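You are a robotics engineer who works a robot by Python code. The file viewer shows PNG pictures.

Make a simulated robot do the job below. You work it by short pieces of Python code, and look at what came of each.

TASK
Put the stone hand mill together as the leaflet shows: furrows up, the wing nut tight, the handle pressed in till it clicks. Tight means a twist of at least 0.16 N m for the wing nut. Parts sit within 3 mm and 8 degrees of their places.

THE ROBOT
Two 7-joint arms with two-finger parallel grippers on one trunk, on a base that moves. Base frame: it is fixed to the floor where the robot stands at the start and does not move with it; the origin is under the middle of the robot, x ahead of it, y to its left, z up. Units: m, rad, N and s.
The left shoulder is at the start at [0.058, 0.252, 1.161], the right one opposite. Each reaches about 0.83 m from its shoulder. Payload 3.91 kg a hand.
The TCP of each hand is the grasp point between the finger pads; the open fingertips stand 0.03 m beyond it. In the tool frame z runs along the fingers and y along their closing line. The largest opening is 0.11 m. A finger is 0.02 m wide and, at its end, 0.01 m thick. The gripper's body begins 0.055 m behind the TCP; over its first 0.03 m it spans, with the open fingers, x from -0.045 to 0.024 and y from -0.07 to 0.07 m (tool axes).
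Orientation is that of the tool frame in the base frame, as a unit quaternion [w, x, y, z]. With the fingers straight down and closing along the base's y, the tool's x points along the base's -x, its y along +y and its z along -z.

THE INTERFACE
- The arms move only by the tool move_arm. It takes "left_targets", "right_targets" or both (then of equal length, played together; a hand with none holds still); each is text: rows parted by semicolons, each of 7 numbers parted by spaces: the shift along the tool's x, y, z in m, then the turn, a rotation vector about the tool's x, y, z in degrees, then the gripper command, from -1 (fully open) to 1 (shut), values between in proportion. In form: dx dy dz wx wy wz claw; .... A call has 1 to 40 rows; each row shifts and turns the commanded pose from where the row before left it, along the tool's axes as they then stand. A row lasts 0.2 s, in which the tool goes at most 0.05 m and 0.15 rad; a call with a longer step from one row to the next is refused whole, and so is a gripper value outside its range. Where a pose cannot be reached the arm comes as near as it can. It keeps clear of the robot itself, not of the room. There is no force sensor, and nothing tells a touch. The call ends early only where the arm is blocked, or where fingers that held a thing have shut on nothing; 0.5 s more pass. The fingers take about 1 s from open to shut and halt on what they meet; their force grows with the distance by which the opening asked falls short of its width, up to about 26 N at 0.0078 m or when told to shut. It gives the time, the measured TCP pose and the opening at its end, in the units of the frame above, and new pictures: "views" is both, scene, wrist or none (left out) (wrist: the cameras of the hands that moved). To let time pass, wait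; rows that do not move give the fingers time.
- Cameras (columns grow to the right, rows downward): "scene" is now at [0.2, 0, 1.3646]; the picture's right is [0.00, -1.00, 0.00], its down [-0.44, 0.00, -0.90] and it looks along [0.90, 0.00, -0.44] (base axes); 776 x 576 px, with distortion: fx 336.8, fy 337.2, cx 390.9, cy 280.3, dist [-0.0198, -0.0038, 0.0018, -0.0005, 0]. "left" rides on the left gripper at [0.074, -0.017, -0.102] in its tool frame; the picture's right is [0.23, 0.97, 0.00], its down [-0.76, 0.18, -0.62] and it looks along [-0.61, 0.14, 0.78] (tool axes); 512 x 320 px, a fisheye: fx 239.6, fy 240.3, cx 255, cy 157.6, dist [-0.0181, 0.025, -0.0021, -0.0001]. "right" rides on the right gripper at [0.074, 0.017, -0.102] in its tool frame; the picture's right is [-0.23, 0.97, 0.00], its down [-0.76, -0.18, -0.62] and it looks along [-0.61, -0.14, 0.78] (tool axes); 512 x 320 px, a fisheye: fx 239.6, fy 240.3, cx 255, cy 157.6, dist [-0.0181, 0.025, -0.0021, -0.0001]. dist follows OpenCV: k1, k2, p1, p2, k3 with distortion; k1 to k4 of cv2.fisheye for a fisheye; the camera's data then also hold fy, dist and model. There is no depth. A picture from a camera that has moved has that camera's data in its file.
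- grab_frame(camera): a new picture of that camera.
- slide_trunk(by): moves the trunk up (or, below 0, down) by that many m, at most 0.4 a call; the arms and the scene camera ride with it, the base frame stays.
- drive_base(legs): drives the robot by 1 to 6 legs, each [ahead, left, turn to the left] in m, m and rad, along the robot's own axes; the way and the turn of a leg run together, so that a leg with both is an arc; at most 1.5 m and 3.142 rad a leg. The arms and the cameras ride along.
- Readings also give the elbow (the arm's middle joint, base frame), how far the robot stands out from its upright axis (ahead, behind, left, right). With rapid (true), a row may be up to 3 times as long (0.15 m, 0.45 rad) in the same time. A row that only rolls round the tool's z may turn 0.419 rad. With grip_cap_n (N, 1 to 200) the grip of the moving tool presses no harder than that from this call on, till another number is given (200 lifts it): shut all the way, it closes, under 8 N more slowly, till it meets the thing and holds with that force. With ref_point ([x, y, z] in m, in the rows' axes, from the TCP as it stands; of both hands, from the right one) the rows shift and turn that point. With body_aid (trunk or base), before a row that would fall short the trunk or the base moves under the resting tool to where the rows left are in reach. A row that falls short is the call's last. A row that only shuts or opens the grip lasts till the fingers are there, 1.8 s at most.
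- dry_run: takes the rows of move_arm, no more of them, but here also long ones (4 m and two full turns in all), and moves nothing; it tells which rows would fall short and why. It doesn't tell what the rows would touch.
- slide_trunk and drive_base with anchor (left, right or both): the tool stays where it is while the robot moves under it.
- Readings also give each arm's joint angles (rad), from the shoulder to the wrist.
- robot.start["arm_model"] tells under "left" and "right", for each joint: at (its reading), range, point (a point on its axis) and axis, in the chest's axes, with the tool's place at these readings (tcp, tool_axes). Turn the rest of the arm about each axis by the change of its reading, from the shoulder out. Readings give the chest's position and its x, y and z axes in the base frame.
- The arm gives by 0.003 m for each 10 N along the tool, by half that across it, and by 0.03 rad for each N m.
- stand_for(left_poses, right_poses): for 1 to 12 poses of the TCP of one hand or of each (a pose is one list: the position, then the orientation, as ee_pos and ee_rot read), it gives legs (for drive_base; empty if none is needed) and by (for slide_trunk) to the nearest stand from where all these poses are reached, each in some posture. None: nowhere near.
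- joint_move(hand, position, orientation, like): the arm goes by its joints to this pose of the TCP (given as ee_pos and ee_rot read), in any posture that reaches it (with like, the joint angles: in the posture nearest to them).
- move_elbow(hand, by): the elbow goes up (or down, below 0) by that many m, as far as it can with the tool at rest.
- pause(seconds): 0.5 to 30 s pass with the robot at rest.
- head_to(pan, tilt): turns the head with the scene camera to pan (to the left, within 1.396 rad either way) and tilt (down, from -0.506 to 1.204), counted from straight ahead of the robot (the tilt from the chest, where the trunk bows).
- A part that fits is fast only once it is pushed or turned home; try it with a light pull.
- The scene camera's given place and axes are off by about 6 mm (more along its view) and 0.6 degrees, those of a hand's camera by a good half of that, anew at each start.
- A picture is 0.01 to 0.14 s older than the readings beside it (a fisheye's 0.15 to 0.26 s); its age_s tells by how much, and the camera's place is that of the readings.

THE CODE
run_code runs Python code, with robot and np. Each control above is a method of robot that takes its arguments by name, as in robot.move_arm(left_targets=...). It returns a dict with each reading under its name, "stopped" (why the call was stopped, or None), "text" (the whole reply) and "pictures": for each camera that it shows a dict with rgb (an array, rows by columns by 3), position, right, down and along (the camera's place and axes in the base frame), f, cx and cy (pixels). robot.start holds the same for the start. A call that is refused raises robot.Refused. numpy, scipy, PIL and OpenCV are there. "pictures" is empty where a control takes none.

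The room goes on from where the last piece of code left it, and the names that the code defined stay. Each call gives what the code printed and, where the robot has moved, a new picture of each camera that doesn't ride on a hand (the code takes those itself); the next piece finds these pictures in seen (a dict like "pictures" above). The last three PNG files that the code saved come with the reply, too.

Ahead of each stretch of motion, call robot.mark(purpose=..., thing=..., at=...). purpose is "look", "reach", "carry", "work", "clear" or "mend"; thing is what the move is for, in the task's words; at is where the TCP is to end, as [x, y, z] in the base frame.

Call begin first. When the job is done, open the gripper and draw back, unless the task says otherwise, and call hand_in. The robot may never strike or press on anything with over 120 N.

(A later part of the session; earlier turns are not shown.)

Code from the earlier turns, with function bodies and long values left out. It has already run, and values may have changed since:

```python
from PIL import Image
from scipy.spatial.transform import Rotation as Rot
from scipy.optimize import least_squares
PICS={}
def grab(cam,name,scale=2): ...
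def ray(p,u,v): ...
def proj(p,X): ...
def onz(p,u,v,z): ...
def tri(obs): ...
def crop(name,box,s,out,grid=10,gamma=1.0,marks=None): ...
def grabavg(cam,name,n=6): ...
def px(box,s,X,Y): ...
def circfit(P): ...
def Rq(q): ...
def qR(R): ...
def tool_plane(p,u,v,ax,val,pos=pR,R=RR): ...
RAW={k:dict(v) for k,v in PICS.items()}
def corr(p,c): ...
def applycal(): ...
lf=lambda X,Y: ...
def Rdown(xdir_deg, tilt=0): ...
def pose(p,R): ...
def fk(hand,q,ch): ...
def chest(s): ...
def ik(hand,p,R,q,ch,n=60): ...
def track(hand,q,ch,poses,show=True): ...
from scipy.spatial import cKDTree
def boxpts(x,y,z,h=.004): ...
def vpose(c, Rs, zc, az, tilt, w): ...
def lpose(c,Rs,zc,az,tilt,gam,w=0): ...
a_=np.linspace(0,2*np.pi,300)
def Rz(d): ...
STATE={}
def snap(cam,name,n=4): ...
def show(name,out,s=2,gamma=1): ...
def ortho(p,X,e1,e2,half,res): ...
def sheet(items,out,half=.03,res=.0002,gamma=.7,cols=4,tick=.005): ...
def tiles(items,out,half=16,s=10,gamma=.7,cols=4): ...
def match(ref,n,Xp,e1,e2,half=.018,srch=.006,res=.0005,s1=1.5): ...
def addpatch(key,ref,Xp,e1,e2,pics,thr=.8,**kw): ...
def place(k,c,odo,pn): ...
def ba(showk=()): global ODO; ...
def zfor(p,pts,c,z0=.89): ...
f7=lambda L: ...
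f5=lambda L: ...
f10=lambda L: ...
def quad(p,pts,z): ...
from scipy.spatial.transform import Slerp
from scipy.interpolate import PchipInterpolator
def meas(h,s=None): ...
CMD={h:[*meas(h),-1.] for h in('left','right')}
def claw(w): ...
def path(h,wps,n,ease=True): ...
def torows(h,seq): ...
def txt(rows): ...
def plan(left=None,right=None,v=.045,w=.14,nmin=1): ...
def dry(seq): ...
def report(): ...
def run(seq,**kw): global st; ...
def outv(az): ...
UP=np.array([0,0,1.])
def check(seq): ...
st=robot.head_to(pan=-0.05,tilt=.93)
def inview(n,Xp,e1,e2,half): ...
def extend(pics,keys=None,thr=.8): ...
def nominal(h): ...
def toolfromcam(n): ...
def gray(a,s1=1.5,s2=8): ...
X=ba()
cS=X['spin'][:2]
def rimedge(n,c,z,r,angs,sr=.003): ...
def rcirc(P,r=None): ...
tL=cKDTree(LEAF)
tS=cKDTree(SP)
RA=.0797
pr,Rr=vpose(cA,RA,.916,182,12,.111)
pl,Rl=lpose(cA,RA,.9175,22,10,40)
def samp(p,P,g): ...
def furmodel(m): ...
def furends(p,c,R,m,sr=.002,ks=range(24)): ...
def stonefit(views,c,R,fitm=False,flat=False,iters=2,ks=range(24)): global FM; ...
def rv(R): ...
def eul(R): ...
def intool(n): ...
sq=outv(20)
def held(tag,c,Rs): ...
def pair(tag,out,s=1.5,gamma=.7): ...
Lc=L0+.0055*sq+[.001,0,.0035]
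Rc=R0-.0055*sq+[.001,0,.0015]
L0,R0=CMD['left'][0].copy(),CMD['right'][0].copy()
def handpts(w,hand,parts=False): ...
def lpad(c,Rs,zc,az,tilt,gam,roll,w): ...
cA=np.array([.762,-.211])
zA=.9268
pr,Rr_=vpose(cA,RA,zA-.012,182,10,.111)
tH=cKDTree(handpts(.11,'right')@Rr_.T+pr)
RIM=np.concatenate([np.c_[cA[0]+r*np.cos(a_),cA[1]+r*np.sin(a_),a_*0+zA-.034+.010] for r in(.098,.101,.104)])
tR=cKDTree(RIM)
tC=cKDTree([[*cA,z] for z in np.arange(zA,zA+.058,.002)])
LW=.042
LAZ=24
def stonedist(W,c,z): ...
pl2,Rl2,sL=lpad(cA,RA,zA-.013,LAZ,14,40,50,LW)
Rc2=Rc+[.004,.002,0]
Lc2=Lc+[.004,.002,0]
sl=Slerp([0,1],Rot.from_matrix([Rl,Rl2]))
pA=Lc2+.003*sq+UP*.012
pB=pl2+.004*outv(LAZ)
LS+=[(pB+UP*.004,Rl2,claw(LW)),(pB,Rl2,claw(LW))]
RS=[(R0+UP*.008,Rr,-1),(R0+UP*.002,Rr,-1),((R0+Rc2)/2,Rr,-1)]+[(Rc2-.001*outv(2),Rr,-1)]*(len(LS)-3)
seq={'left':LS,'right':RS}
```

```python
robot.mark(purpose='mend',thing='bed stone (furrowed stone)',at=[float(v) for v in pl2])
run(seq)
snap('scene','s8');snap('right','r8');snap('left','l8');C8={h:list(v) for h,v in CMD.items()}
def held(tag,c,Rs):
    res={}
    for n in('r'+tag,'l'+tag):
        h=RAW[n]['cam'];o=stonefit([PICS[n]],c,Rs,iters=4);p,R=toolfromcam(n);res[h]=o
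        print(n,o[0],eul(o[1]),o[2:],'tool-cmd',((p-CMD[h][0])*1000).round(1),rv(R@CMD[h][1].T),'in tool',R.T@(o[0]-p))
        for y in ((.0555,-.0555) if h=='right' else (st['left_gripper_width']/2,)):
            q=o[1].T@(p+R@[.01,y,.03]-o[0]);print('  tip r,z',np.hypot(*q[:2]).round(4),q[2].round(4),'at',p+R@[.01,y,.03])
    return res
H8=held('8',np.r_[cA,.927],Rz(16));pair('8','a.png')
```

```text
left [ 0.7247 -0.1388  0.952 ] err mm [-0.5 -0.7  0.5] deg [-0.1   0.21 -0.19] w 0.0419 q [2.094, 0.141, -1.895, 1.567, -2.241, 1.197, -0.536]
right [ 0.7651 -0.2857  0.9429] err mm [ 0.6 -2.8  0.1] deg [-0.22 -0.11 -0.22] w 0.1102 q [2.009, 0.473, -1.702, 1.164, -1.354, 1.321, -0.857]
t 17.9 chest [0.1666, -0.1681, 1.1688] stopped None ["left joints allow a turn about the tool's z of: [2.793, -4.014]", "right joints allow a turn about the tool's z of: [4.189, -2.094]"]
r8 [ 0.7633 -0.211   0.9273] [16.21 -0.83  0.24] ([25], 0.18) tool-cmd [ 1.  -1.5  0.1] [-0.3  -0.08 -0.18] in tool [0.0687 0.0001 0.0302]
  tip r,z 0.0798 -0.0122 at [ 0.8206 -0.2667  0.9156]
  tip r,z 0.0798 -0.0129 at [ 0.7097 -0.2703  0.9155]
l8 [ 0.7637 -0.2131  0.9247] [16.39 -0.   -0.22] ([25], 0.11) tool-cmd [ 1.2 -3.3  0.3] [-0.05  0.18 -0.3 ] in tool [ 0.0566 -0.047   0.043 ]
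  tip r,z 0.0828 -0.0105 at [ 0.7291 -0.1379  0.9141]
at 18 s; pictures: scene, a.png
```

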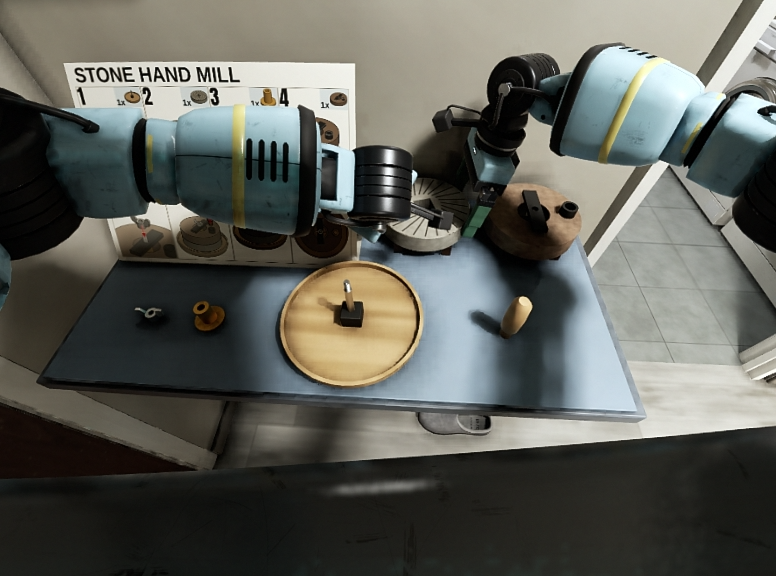

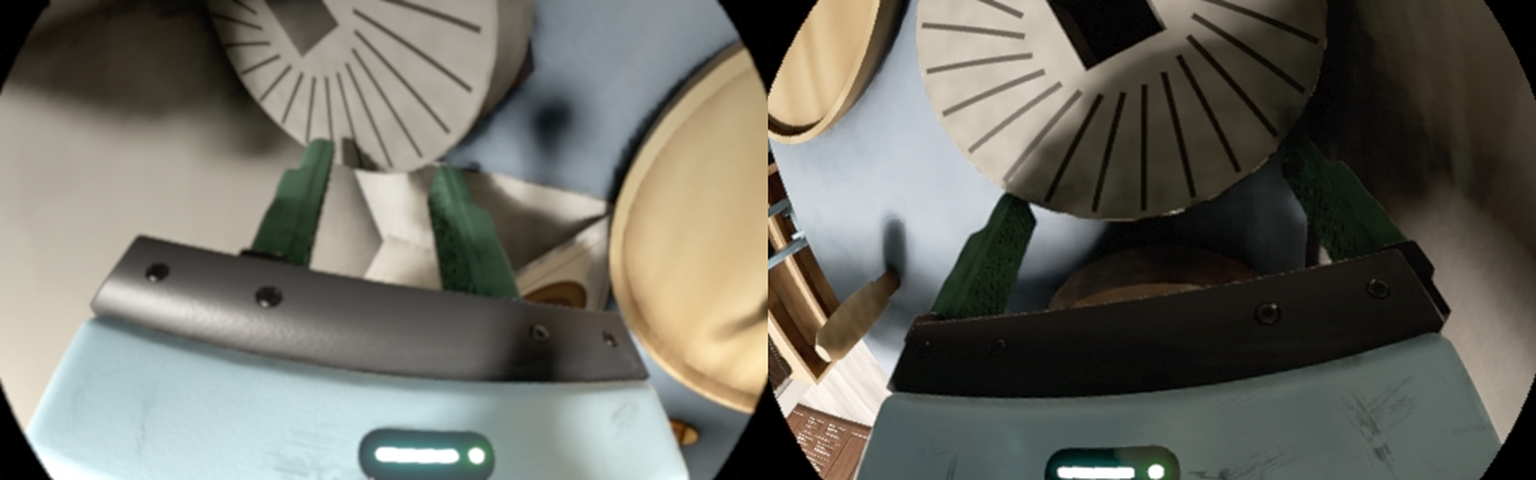

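```python
BIAS={'left':np.r_[.5,-1.5,.5,.03,0,-.1],'right':np.r_[-1,-1.3,-.5,.08,-.1,-.05]}
DEF={'4':([-.9,4.7,-.2,.7,.13,.6],[.45,-6.55,.25,-.71,-.14,.02]),'5':([.45,3.55,-2.65,.77,.3,.8],[1.8,-7.75,-5.2,-1.29,0,-.69]),
'6':([-2.3,11.1,-1.6,1.86,.5,2.],[2.95,-16.7,1.9,-2.1,-.45,-1.15]),'7':([.4,10.9,-4.1,1.98,.68,2.05],[6.35,-14.25,-7.15,-2.5,-.12,-2.09])}
def give(h,q,ch,ptool,F,M,Cj):
    P,R,pts,axs=fk(h,q,ch);pc=P+R@ptool;tau=np.cross(axs,pc-pts)@F+axs@M
    return np.r_[np.cross(axs,P-pts).T,axs.T]@(tau*Cj)
U6=np.r_[[1000]*3,[57.3]*3]
def cj(x): return np.r_[1,1,np.exp(x[0]),np.exp(x[0]),np.exp(x[1]),np.exp(x[2]),np.exp(x[3])]/1000
LTIP={t:[.01,0,.03] for t in '4567'}
def fitgive():
    def f(x):
        r=[(x[:4]-[0,1,1,2])/1.]
        for i,t in enumerate(DEF):
            y=x[4+8*i:12+8*i];s=STATE['r'+t]
            r.append((give('left',s['left_joint angles'],chest(s),LTIP[t],y[:3],np.zeros(3),cj(x))*U6+BIAS['left']-DEF[t][0])/np.r_[[.7]*3,[.1]*3])
            r.append((give('right',s['right_joint angles'],chest(s),[.01,0,.03],y[3:6],np.r_[0,y[6:8]/10],cj(x))*U6+BIAS['right']-DEF[t][1])/np.r_[[.7]*3,[.1]*3])
            r.append((y[:2]+y[3:5])/(5 if t in '46' else 1.5));r.append([y[6]/1.5,(y[7]/10+.057*y[3])/.2])
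        return np.concatenate(r)
    s=least_squares(f,np.r_[0,1,1,2,np.zeros(8*len(DEF))]);print(1/cj(s.x),np.sqrt(np.mean(s.fun**2)));print(s.x[4:].reshape(-1,8).round(1));return cj(s.x)
CJ=fitgive()
s=robot.start
for h in('left','right'):print([ (give(h,s[h+'_joint angles'],chest(s),[0,0,0],F*10,np.zeros(3),CJ)[:3]@F*1000).round(1) for F in np.eye(3)],[ (give(h,s[h+'_joint angles'],chest(s),[0,0,0],0*F,F,CJ)[3:]@F).round(4) for F in np.eye(3)])
```

```text
[1000.     1000.      318.5574  318.5574   71.4702   69.7132   18.0316] 1.1062979375498319
[[ -3.1   4.8   1.7  -0.7  -5.8   4.2   0.1   0.9]
 [ -0.7   4.3  -1.5   1.8  -4.2  -5.   -0.3  -1.1]
 [ -9.1  12.4   4.9  -0.  -15.5  10.6   0.5  -0.8]
 [ -3.6  11.2  -0.9   4.4  -9.6  -6.2   0.   -3.7]]
[np.float64(5.2), np.float64(5.7), np.float64(2.6)] [np.float64(0.017), np.float64(0.0146), np.float64(0.0605)]
[np.float64(5.6), np.float64(6.4), np.float64(3.8)] [np.float64(0.0169), np.float64(0.014), np.float64(0.0611)]
at 18 s; pictures: none, as the robot has not moved
```

```python
cA=np.array([.7635,-.2118]);zA=.9262;yawA=16.3
c0=np.r_[cA,zA]
# just-touching commands with the stone at c0
T0={'left':(CMD['left'][0]-.0045*outv(LAZ)-.002*UP,Rl2.copy()),'right':(CMD['right'][0]+[.0012,-.0008,0],Rr.copy())}
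CT=np.array([RA*outv(a) for a in(LAZ+.5,138,226)]);VS=np.linalg.solve(np.r_[CT[:,:2].T,[[1,1,1]]],[0,0,1]);print(VS)
QQ={h:np.array(st[h+'_joint angles']) for h in CMD}
TRIM={'left':np.zeros(6),'right':np.zeros(6)}
def hold(c,dyaw,F,W):
    Q=Rz(dyaw);out={};ct=CT@Q.T;Fh=F*outv(LAZ+dyaw);mid=(ct[1]+ct[2])/2
    for h in('left','right'):
        p=np.array(c)+Q@(T0[h][0]-c0);R=Q@T0[h][1]
        QQ[h]=ik(h,p,R,QQ[h],chest(st))[0]
        if h=='left':d=give(h,QQ[h],chest(st),[.01,LW/2,.03],Fh-UP*W*VS[0],np.zeros(3),CJ)
        else:d=give(h,QQ[h],chest(st),[.01,0,.03],-Fh-UP*W*(VS[1]+VS[2]),np.cross(-mid,-Fh)+sum(np.cross(ct[i]-mid,-UP*W*VS[i]) for i in(1,2)),CJ)
        d=d-TRIM[h]
        out[h]=(p-d[:3],Rot.from_rotvec(-d[3:]).as_matrix()@R,claw(LW) if h=='left' else -1);out[h+'_d']=d*U6
    return out
def holdseq(L):
    for h in CMD:QQ[h]=np.array(st[h+'_joint angles'])
    o=[hold(*a) for a in L];print('expected give',o[-1]['left_d'].round(1),o[-1]['right_d'].round(1));return {h:[x[h] for x in o] for h in('left','right')}
seq=holdseq([(c0,0,0,0),(c0,0,4,0),(c0,0,9,2),(c0,0,14,5),(c0,0,14,13),(c0+[-.001,0,.006],0,14,13),(c0+[-.003,0,.012],0,14,13)])
robot.mark(purpose='carry',thing='bed stone (furrowed stone)',at=[.534,-.171,.937])
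run(seq)
snap('scene','s9');snap('right','r9');snap('left','l9');C9={h:list(v) for h,v in CMD.items()}
H9=held('9',c0+[-.003,0,.012],Rz(16));pair('9','a.png')
a=np.hstack([PICS[n]['rgb'][170:270,385:495] for n in('s8','s9')]);Image.fromarray((255*(a/255.)**.6).astype(np.uint8)).resize((1100,500),Image.BICUBIC).save('b.png')
```

```text
[0.4378 0.1605 0.4017]
expected give [ -2.6  15.3 -10.6   2.9   1.6   1.7] [  5.6 -19.1  -8.5  -3.3  -0.2  -2.1]
left [ 0.7265 -0.1438  0.9635] err mm [-0.1 13.7 -8.6] deg [3.55 1.56 1.16] w 0.0478 q [2.131, 0.127, -1.897, 1.567, -2.213, 1.208, -0.546]
right [ 0.7641 -0.2836  0.959 ] err mm [  6.9 -19.   -4.3] deg [-3.16 -0.02 -1.84] w 0.1103 q [2.053, 0.476, -1.723, 1.18, -1.318, 1.333, -0.855]
t 19.9 chest [0.169, -0.167, 1.1674] stopped None ["left joints allow a turn about the tool's z of: [2.793, -4.014]", "right joints allow a turn about the tool's z of: [4.014, -2.094]"]
r9 [ 0.762  -0.2083  0.9416] [16.7  -1.48 -0.06] ([24], 0.22) tool-cmd [  7.8 -17.   -5.1] [-3.21 -0.11 -1.81] in tool [0.0683 0.0001 0.0316]
  tip r,z 0.0796 -0.0122 at [ 0.8197 -0.2633  0.9309]
  tip r,z 0.0797 -0.012 at [ 0.7088 -0.2679  0.931 ]
l9 [ 0.7616 -0.2096  0.9408] [16.82 -0.9  -0.45] ([25], 0.12) tool-cmd [ 1.1 13.5 -8.5] [3.58 1.43 1.22] in tool [ 0.051  -0.0443  0.0373]
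  tip r,z 0.0785 -0.0151 at [ 0.7288 -0.1385  0.9244]
at 20 s; pictures: scene, a.png, b.png
```

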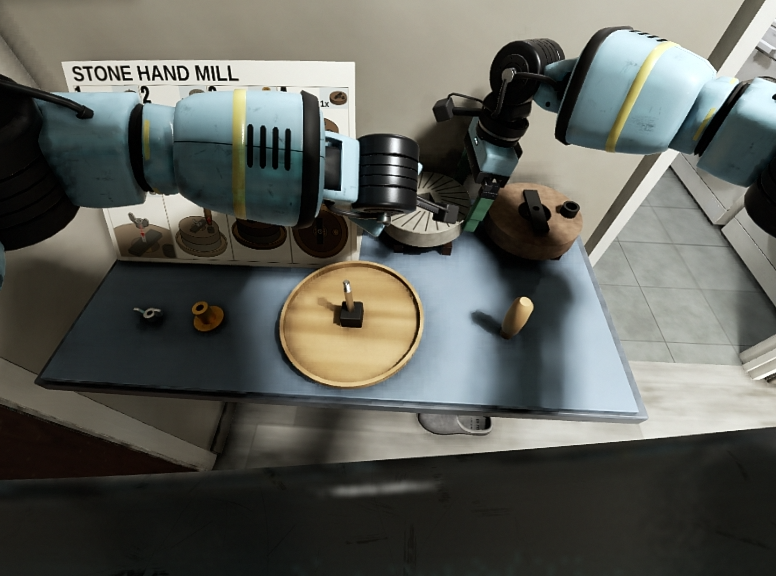

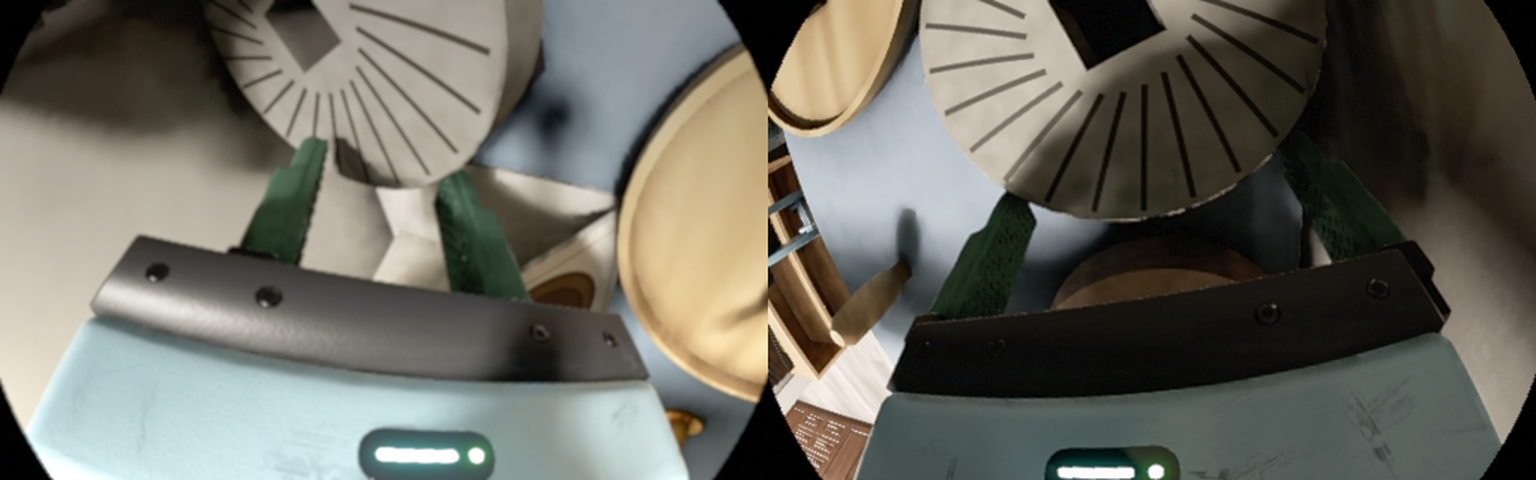

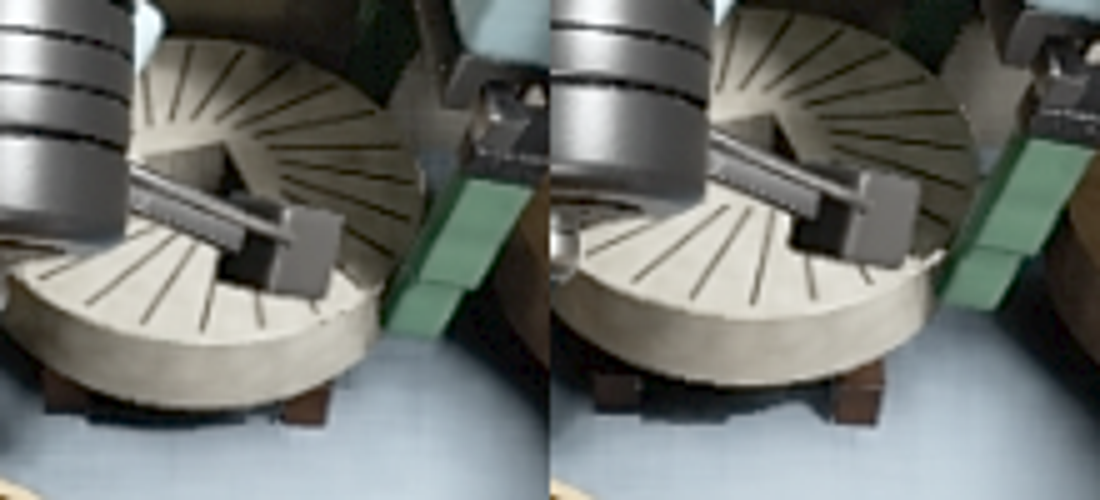

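```python
cS=X['spin'][:2].copy();print(cS)
off=np.array([.0013,.003,.003])   # actual minus planned
way=np.array([c0+[-.003,0,.012],[.742,-.213,.995],[.685,-.208,1.027],[.605,-.16,1.03],np.r_[cS,1.028]-off+[0,0,.002]])
d=np.r_[0,np.cumsum(np.linalg.norm(np.diff(way,axis=0),axis=1))];print(d[-1])
v=np.r_[.25,.5,.75,np.ones(12),.8,.6,.4,.2];t=np.cumsum(v)/v.sum();Cs=PchipInterpolator(d/d[-1],way)(t)
Ls=[(c,-18*np.clip((tt-.3)/.7,0,1),14,13-3*tt) for c,tt in zip(Cs,t)]
seq=holdseq(Ls)
for (c,*_),(p,R,g) in zip(Ls,seq['left']):
    ring=np.c_[c[0]+RA*np.cos(a_),c[1]+RA*np.sin(a_),a_*0+c[2]-.034]
    Q=Rz(_[0]);W=handpts(.048,'left')@(Q@T0['left'][1]).T+c+Q@(T0['left'][0]-c0)+off
    print(c,round(tL.query(ring)[0].min()*1000),round(tL.query(W)[0].min()*1000),round(tS.query(W)[0].min()*1000))
print(QQ);dry(seq)
last=Ls[-1];s2=holdseq(Ls+[(last[0]-UP*z,-18,14,10) for z in(.035,.07,.108)]);dry(s2)
```

```text
[ 0.5554 -0.1015]
0.2939809534471617
expected give [-0.3 11.8 -7.2  2.7  1.1  1.6] [  1.  -13.   -7.8  -3.4   0.7  -1.8]
[ 0.7602 -0.2121  0.9437] 53 8 64
[ 0.7587 -0.2125  0.9543] 50 8 69
[ 0.7548 -0.2128  0.9691] 44 10 75
[ 0.7475 -0.213   0.9861] 38 10 81
[ 0.7385 -0.2129  0.9994] 33 16 82
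[ 0.7237 -0.2121  1.0116] 29 32 80
[ 0.7051 -0.2104  1.0216] 28 50 78
[ 0.6868 -0.2083  1.0268] 31 63 76
[ 0.6701 -0.2039  1.028 ] 33 73 74
[ 0.6532 -0.1956  1.0289] 35 82 66
[ 0.6365 -0.1847  1.0295] 37 92 58
[ 0.6204 -0.1724  1.0299] 41 103 53
[ 0.6054 -0.1603  1.03  ] 47 114 51
[ 0.5915 -0.1481  1.0298] 54 125 56
[ 0.5783 -0.1346  1.0292] 61 135 63
[ 0.5682 -0.123   1.0285] 67 143 72
[ 0.561  -0.1139  1.0278] 72 148 75
[ 0.5564 -0.1077  1.0273] 76 151 77
[ 0.5541 -0.1045  1.027 ] 77 153 78
{'left': array([ 2.3743,  0.7392, -1.8176,  2.4769, -2.1427,  1.2596, -0.6264]), 'right': array([ 2.3318,  0.4813, -1.7018,  2.0578, -1.3706,  1.2612,  0.3505])}
every row is in reach
expected give [-0.1 13.4 -7.9  2.9  1.   1.8] [  1.  -14.7  -8.6  -3.5   0.7  -2. ]
every row is in reach
at 20 s; pictures: scene
```

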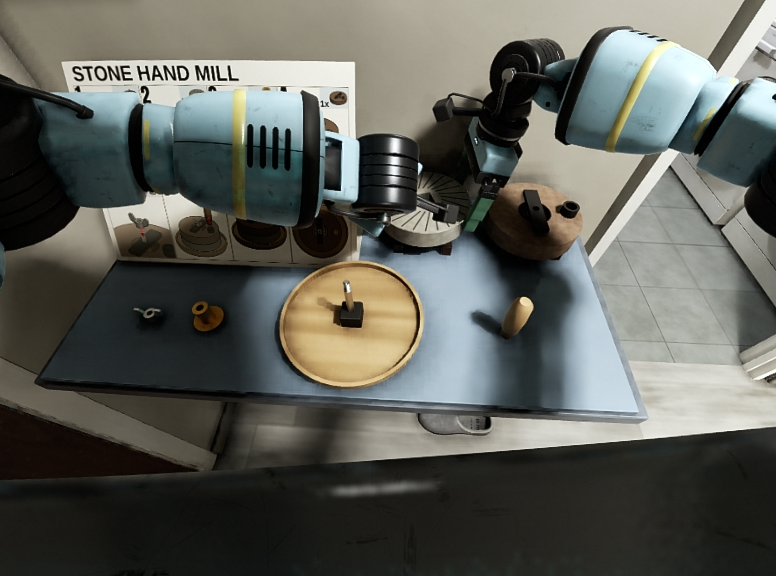

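```python
way[1]=[.733,-.214,.992]
d=np.r_[0,np.cumsum(np.linalg.norm(np.diff(way,axis=0),axis=1))];Cs=PchipInterpolator(d/d[-1],way)(t)
Ls=[(c,-18*np.clip((tt-.3)/.7,0,1),14,13-3*tt) for c,tt in zip(Cs,t)]
run(holdseq(Ls));cur=list(Ls[-1])
snap('scene','s10');snap('right','r10');snap('left','l10')
def guess(tag,prev,Hp):
    p0,R0_=toolfromcam('r'+prev);p,R=toolfromcam('r'+tag);Q=R@R0_.T;return p+Q@(Hp['right'][0]-p0),Q@Hp['right'][1]
H10=held('10',*guess('10','9',H9));pair('10','a.png')
crop('s10',(230,170,470,380),5,'b.png',gamma=.6,grid=0)
```

```text
expected give [-0.3 11.8 -7.2  2.7  1.1  1.6] [  1.  -13.   -7.8  -3.4   0.7  -1.8]
left [ 0.5429 -0.0281  1.0509] err mm [ 1.7 10.8 -6.6] deg [3.14 0.87 1.3 ] w 0.0474 q [2.36, 0.737, -1.817, 2.47, -2.154, 1.26, -0.641]
right [ 0.5351 -0.1722  1.0473] err mm [  2.1 -11.6  -4.1] deg [-2.92  0.63 -1.49] w 0.1103 q [2.327, 0.482, -1.698, 2.051, -1.368, 1.255, 0.339]
t 24.1 chest [0.1688, -0.1669, 1.1692] stopped None ["left joints allow a turn about the tool's z of: [2.793, -4.189]", "right joints allow a turn about the tool's z of: [3.142, -3.316]"]
r10 [ 0.5548 -0.1009  1.0295] [-1.22 -2.31  0.62] ([25], 0.17) tool-cmd [  1.8 -11.4  -4.5] [-2.87  0.64 -1.47] in tool [0.0683 0.0001 0.033 ]
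  tip r,z 0.0795 -0.0122 at [ 0.5925 -0.1713  1.0197]
  tip r,z 0.0797 -0.012 at [ 0.4857 -0.1413  1.0199]
l10 [ 0.5556 -0.1011  1.0286] [-1.1  -1.66  0.52] ([25], 0.16) tool-cmd [ 2.5 10.4 -7.1] [3.17 0.81 1.21] in tool [ 0.0506 -0.0446  0.0365]
  tip r,z 0.0783 -0.0152 at [ 0.5464 -0.0238  1.0113]
at 24 s; pictures: scene, a.png, b.png
```

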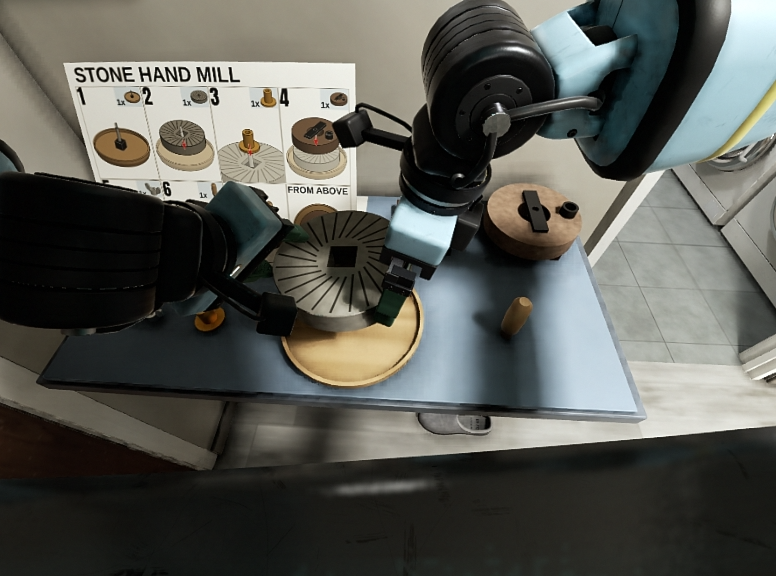

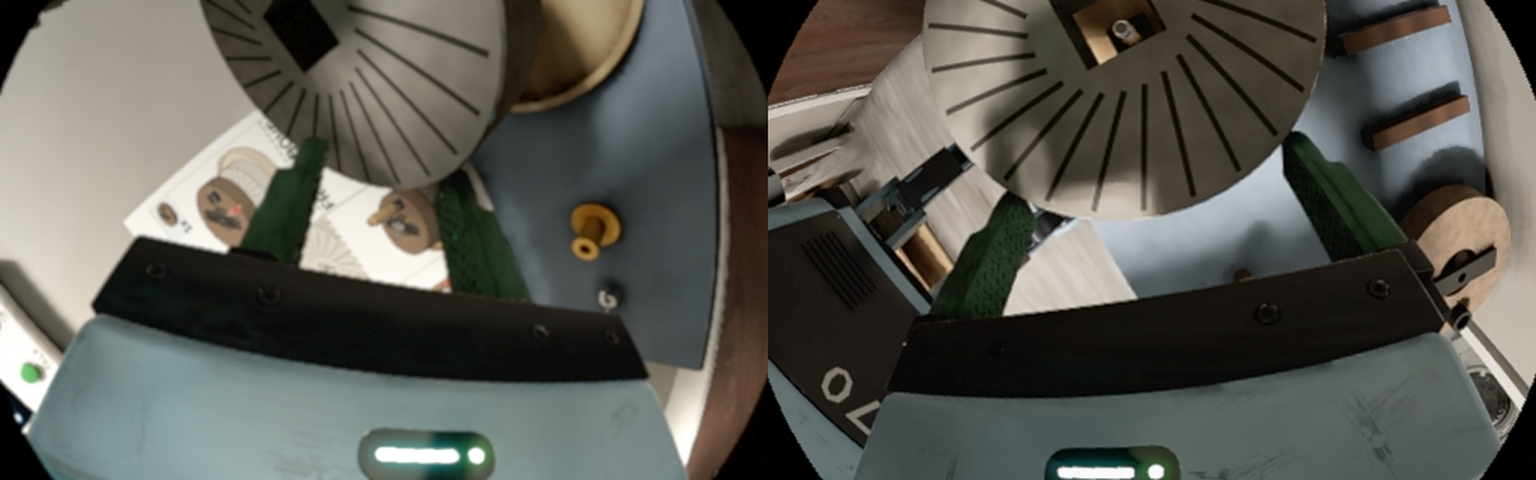

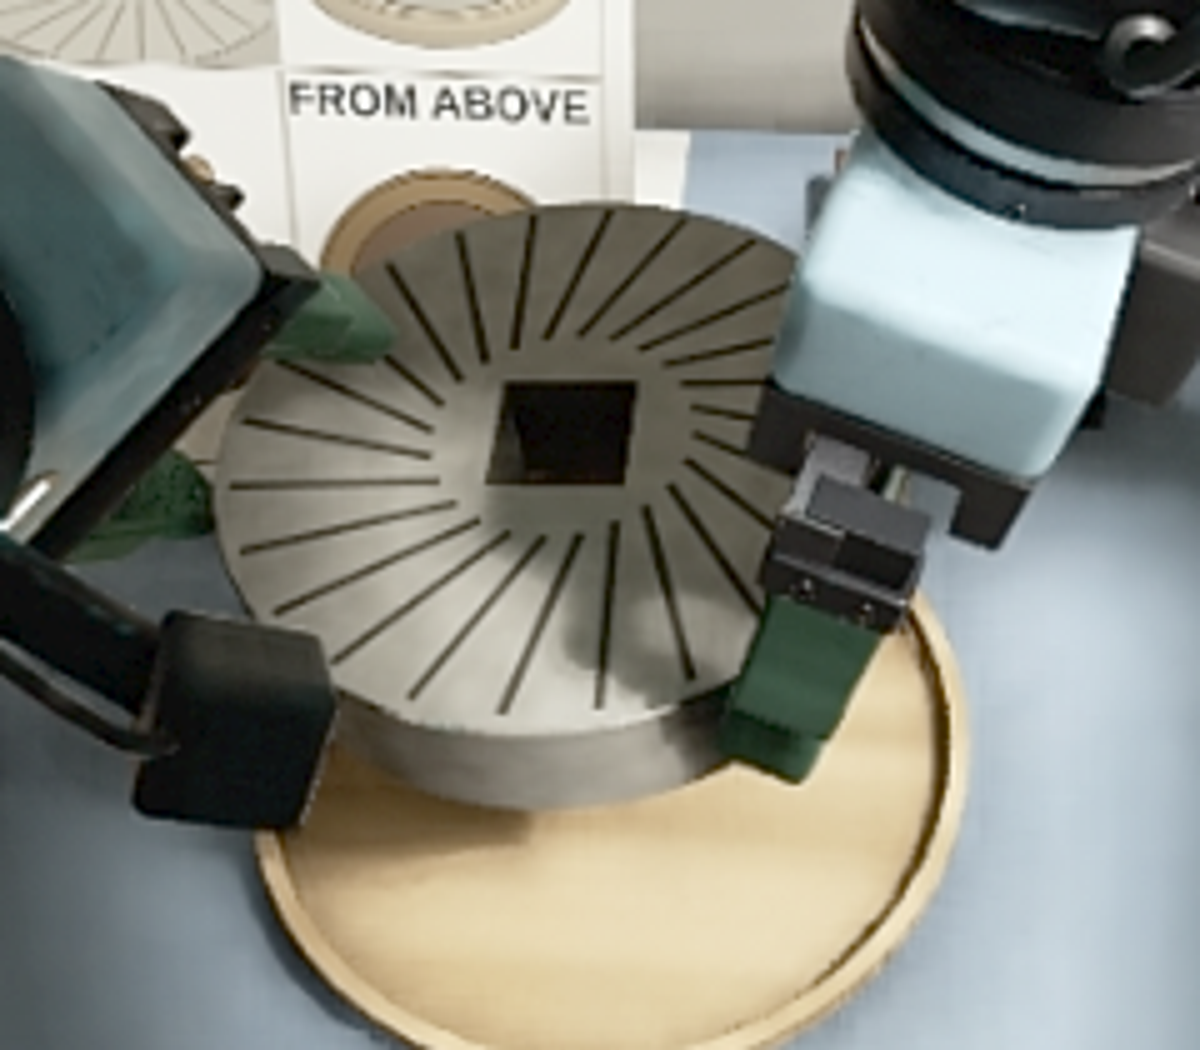

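```python
TRIM['left'][2]+=.002;TRIM['right'][2]-=.0017;TRIM['right'][4]-=np.radians(.3)
c=cur[0].copy()
Ls=[(c+[0,0.0,-z],-18,14,10) for z in(.005,.015,.03,.046,.06,.071,.077)]
run(holdseq(Ls));cur=list(Ls[-1])
snap('scene','s11');snap('right','r11');snap('left','l11')
H11=held('11',*guess('11','10',H10));pair('11','a.png')
def square(c,R,s,n=8):
    t=np.linspace(-1,1,n);o=np.ones(n);P=np.r_[np.c_[t,o,0*o],np.c_[t,-o,0*o],np.c_[o,t,0*o],np.c_[-o,t,0*o]]*s/2
    return P@R.T+c
crop('r11',(175,0,285,60),12,'b.png',gamma=.45)
crop('r10',(175,0,285,60),12,'c.png',gamma=.45)
print(stonefit([PICS['s11']],H11['right'][0],H11['right'][1],iters=3))
```

```text
expected give [-0.1 12.8 -9.7  2.8  1.   1.8] [  0.9 -14.2  -6.6  -3.5   1.   -1.9]
left [ 0.5425 -0.0281  0.9764] err mm [ 1.5 11.8 -6.6] deg [3.3  0.63 1.51] w 0.0479 q [2.175, 0.707, -1.937, 2.463, -2.449, 1.265, -0.553]
right [ 0.5356 -0.1722  0.9678] err mm [  2.5 -12.8  -5.4] deg [-3.27  1.07 -1.86] w 0.1103 q [2.187, 0.463, -1.806, 2.072, -1.569, 1.161, 0.396]
t 25.9 chest [0.1699, -0.1683, 1.1713] stopped None ["left joints allow a turn about the tool's z of: [3.142, -4.712]", "right joints allow a turn about the tool's z of: [2.618, -3.316]"]
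r11 [ 0.5553 -0.1009  0.9525] [-1.38  0.2   0.07] ([25], 0.18) tool-cmd [  2.1 -11.8  -5.6] [-3.31  1.15 -1.73] in tool [0.0683 0.0002 0.0301]
  tip r,z 0.0795 -0.0121 at [ 0.5929 -0.1708  0.9401]
  tip r,z 0.0798 -0.0119 at [ 0.4861 -0.1406  0.9406]
l11 [ 0.5555 -0.1005  0.9515] [-1.09  0.51 -0.25] ([23], 0.17) tool-cmd [ 2.7 12.5 -6.7] [3.36 0.53 1.56] in tool [ 0.0523 -0.0432  0.0385]
  tip r,z 0.0784 -0.0152 at [ 0.5465 -0.0225  0.937 ]
(array([ 0.5561, -0.102 ,  0.9516]), array([[ 0.9996,  0.0255, -0.0076],
       [-0.0256,  0.9997, -0.005 ],
       [ 0.0075,  0.0052,  1.    ]]), [42], 0.17)
at 26 s; pictures: scene, a.png, b.png, c.png
```

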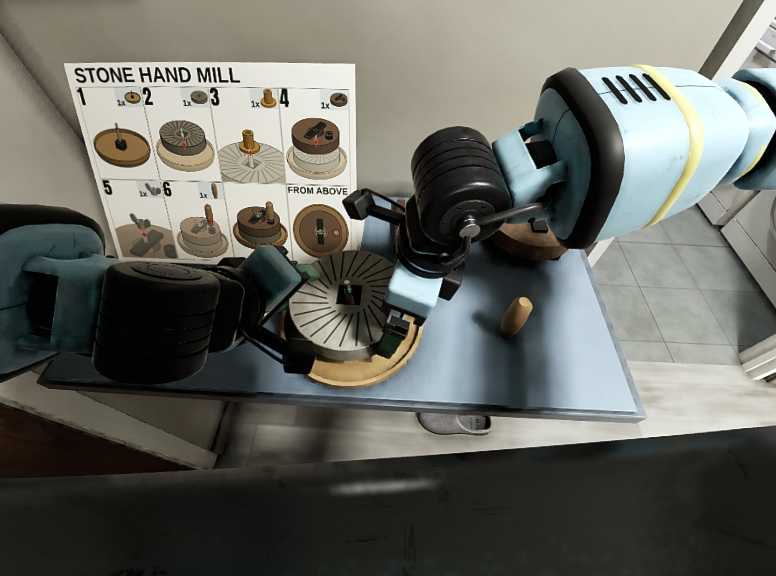

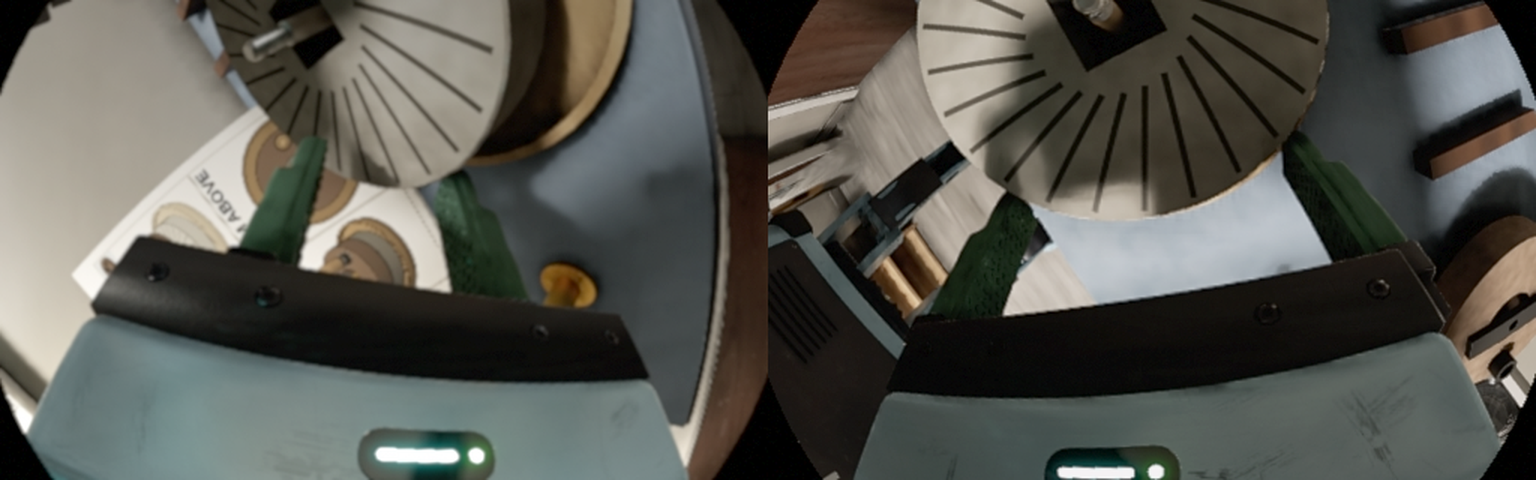

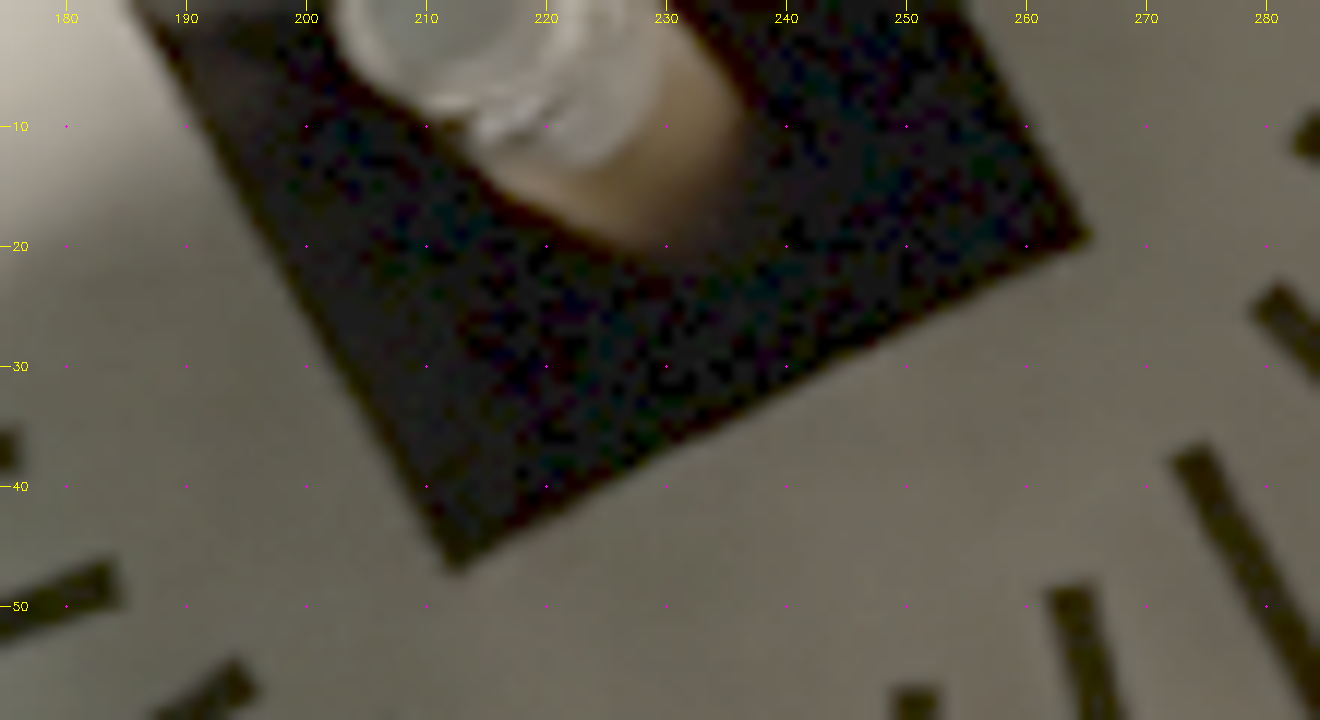

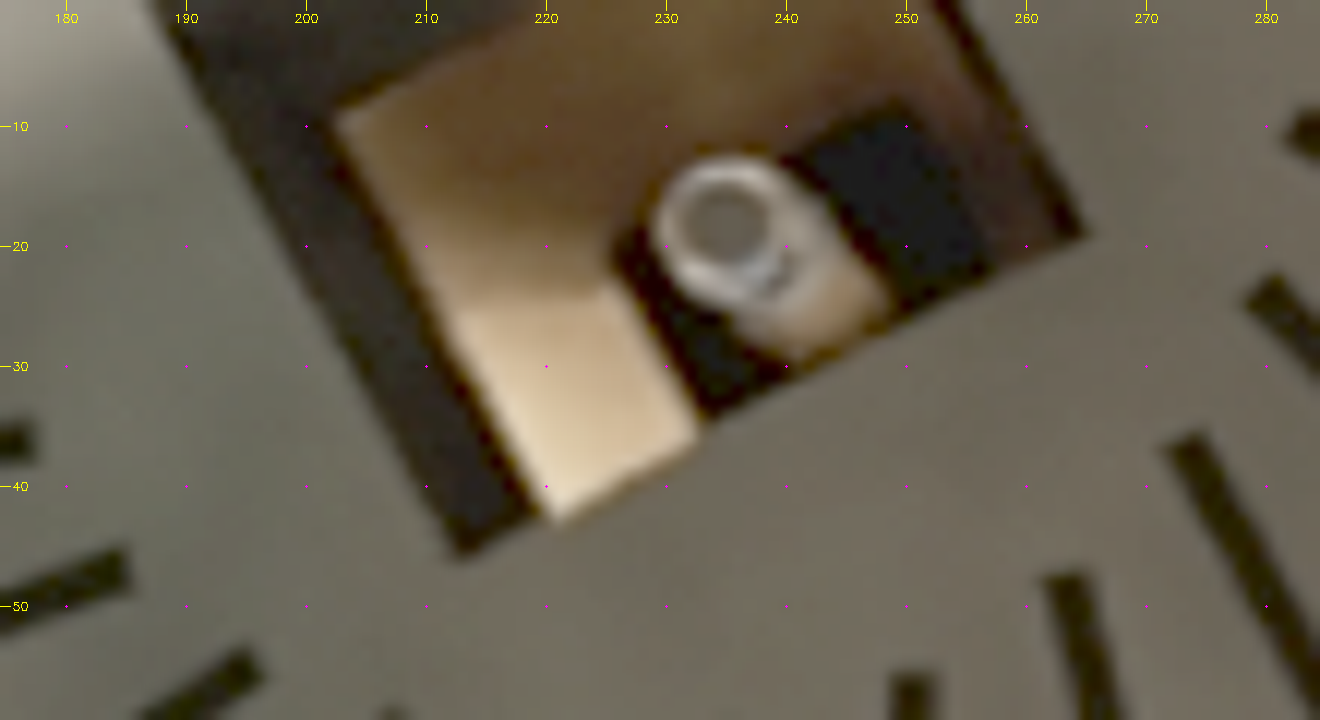

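```python
f12=lambda L:[px((175,0),12,*q) for q in L]
c,R=H11['right'][:2]
Hc=np.array([onz(PICS['r11'],*q,c[2]) for q in f12([(455,581),(1096,240)])]);print('hole corners',(Hc-c)@R,np.degrees(np.arctan2(*(Hc[1]-Hc[0])[[1,0]])))
print('spindle top r10',onz(PICS['r10'],*f12([(725,225)])[0],.978))
B=np.array([onz(PICS['r10'],*q,.912) for q in f12([(618,275),(700,425),(790,150),(890,95),(925,125),(998,262)])]);print(B,np.degrees(np.arctan2(*(B[0]-B[1])[[1,0]])),np.degrees(np.arctan2(*(B[4]-B[5])[[1,0]])))
def ring(c,r,z,n=40): a=np.linspace(0,2*np.pi,n);return np.c_[c[0]+r*np.cos(a),c[1]+r*np.sin(a),a*0+z]
cl=H11['left'][0]
crop('l11',(150,0,250,60),12,'a.png',gamma=.55,marks=[ring(cl,.005,cl[2]),ring(cl,.005,.965),ring(cl,.003,.978),square(cl,H11['left'][1],.031)])
crop('r11',(175,0,285,60),12,'b.png',gamma=.45,marks=[ring(c,.005,c[2]),ring(c,.003,.978),square(c,R,.031)])
```

```text
hole corners [[-0.0158 -0.0161  0.    ]
 [ 0.0159 -0.0159  0.0001]] -0.9460158077784617
spindle top r10 [ 0.5535 -0.1002  0.978 ]
[[ 0.5397 -0.0883  0.912 ]
 [ 0.5392 -0.1034  0.912 ]
 [ 0.5574 -0.086   0.912 ]
 [ 0.5669 -0.0859  0.912 ]
 [ 0.5682 -0.0897  0.912 ]
 [ 0.5677 -0.1032  0.912 ]] 88.2964368434644 87.9812820284733
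at 26 s; pictures: a.png, b.png
```

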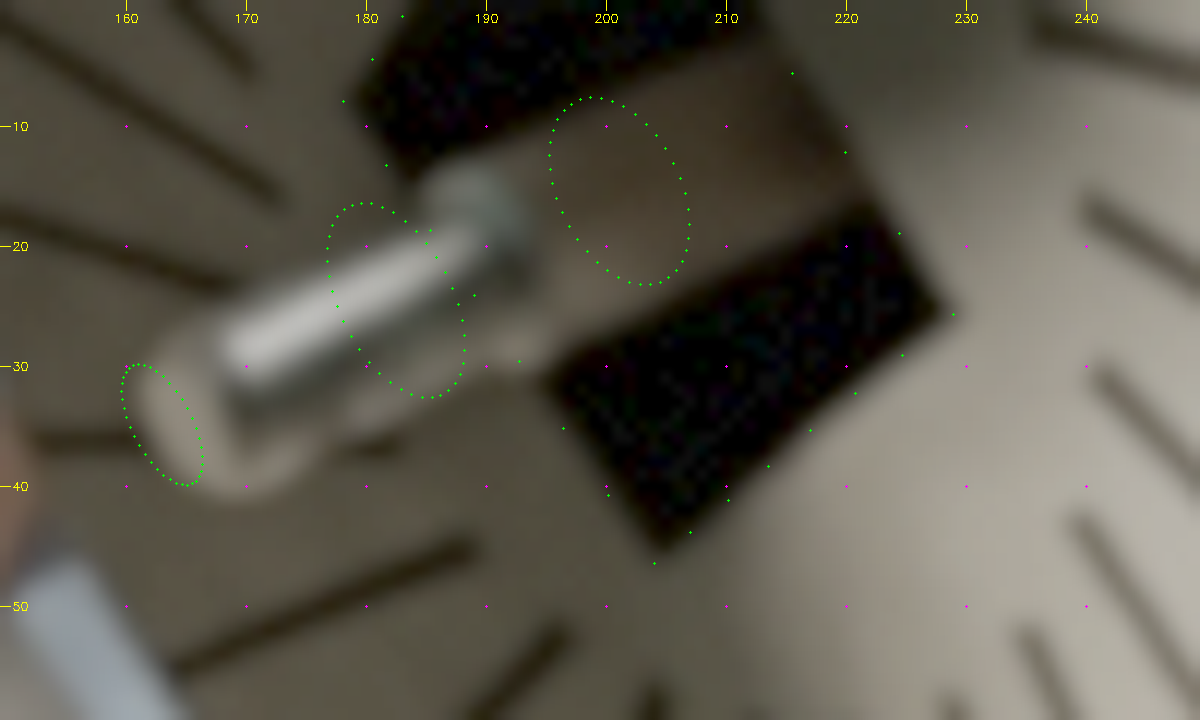

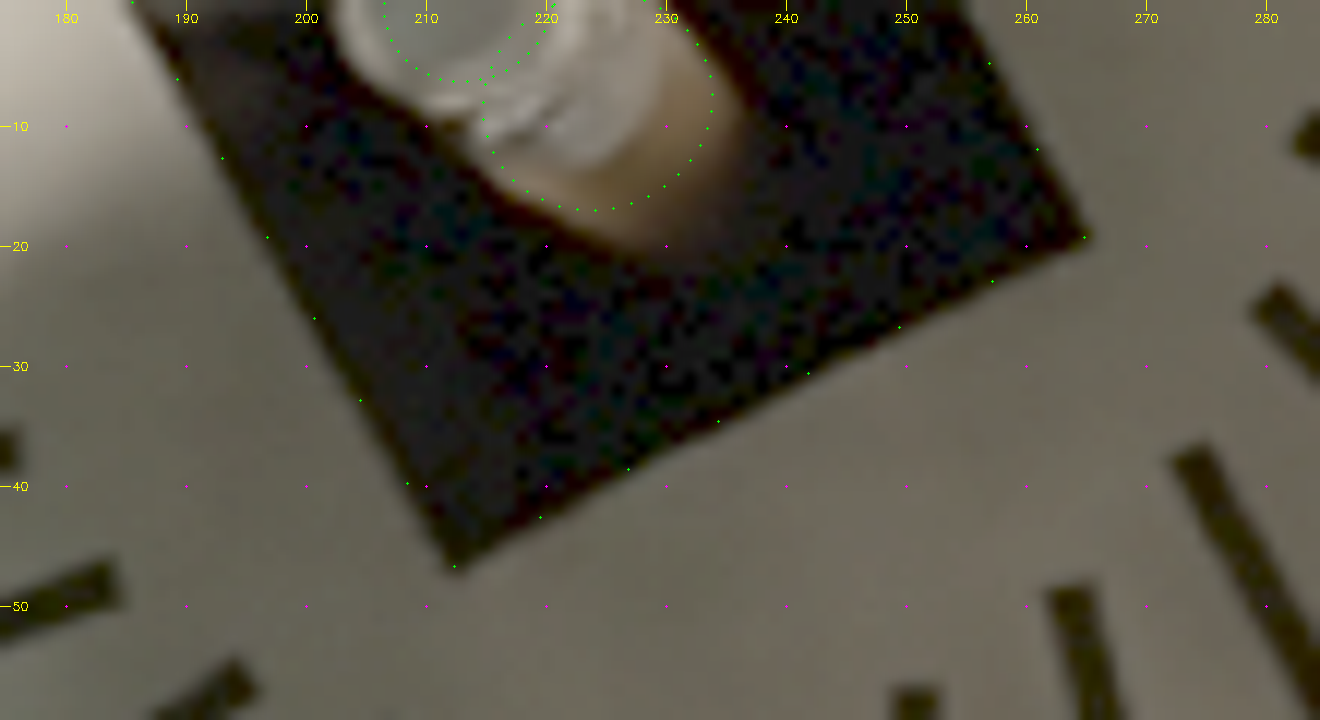

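```python
c=cur[0].copy()+[-.0003,0,0]
Ls=[(c+[0,0.0,-z],-18.3,14,W) for z,W in((.002,10),(.005,10),(.009,10),(.014,10),(.02,10),(.025,10),(.029,10),(.031,8))]
run(holdseq(Ls));cur=list(Ls[-1])
snap('scene','s12');snap('right','r12');snap('left','l12')
H12=held('12',*guess('12','11',H11));pair('12','a.png')
crop('s12',(250,220,450,400),5,'b.png',gamma=.6,grid=0)
```

```text
expected give [ 0.5 13.2 -9.3  2.9  0.8  1.8] [  1.2 -14.2  -6.3  -3.4   0.9  -2. ]
left [ 0.5437 -0.0278  0.9463] err mm [ 3.2 12.4 -5.3] deg [3.49 0.18 1.2 ] w 0.0475 q [2.114, 0.698, -1.993, 2.442, -2.559, 1.246, -0.531]
right [ 0.5353 -0.1719  0.9388] err mm [  3.1 -12.6  -3. ] deg [-3.2   1.01 -2.  ] w 0.1103 q [2.154, 0.45, -1.859, 2.07, -1.637, 1.114, 0.426]
t 27.8 chest [0.1694, -0.1674, 1.1698] stopped None ["left joints allow a turn about the tool's z of: [3.142, -4.538]", "right joints allow a turn about the tool's z of: [2.618, -3.316]"]
r12 [ 0.5549 -0.1     0.9219] [-1.81 -0.07  0.07] ([25], 0.18) tool-cmd [  2.1 -11.   -4.6] [-3.21  0.94 -1.91] in tool [0.0683 0.0002 0.0305]
  tip r,z 0.0795 -0.012 at [ 0.592  -0.1703  0.9099]
  tip r,z 0.0797 -0.0119 at [ 0.4854 -0.1393  0.9101]
l12 [ 0.5542 -0.1007  0.9215] [-1.39  0.59 -0.55] ([22], 0.24) tool-cmd [ 2.2 12.7 -5.3] [3.36 0.28 1.28] in tool [ 0.0521 -0.0435  0.0389]
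  tip r,z 0.0783 -0.0151 at [ 0.5457 -0.0227  0.9071]
at 28 s; pictures: scene, a.png, b.png
```

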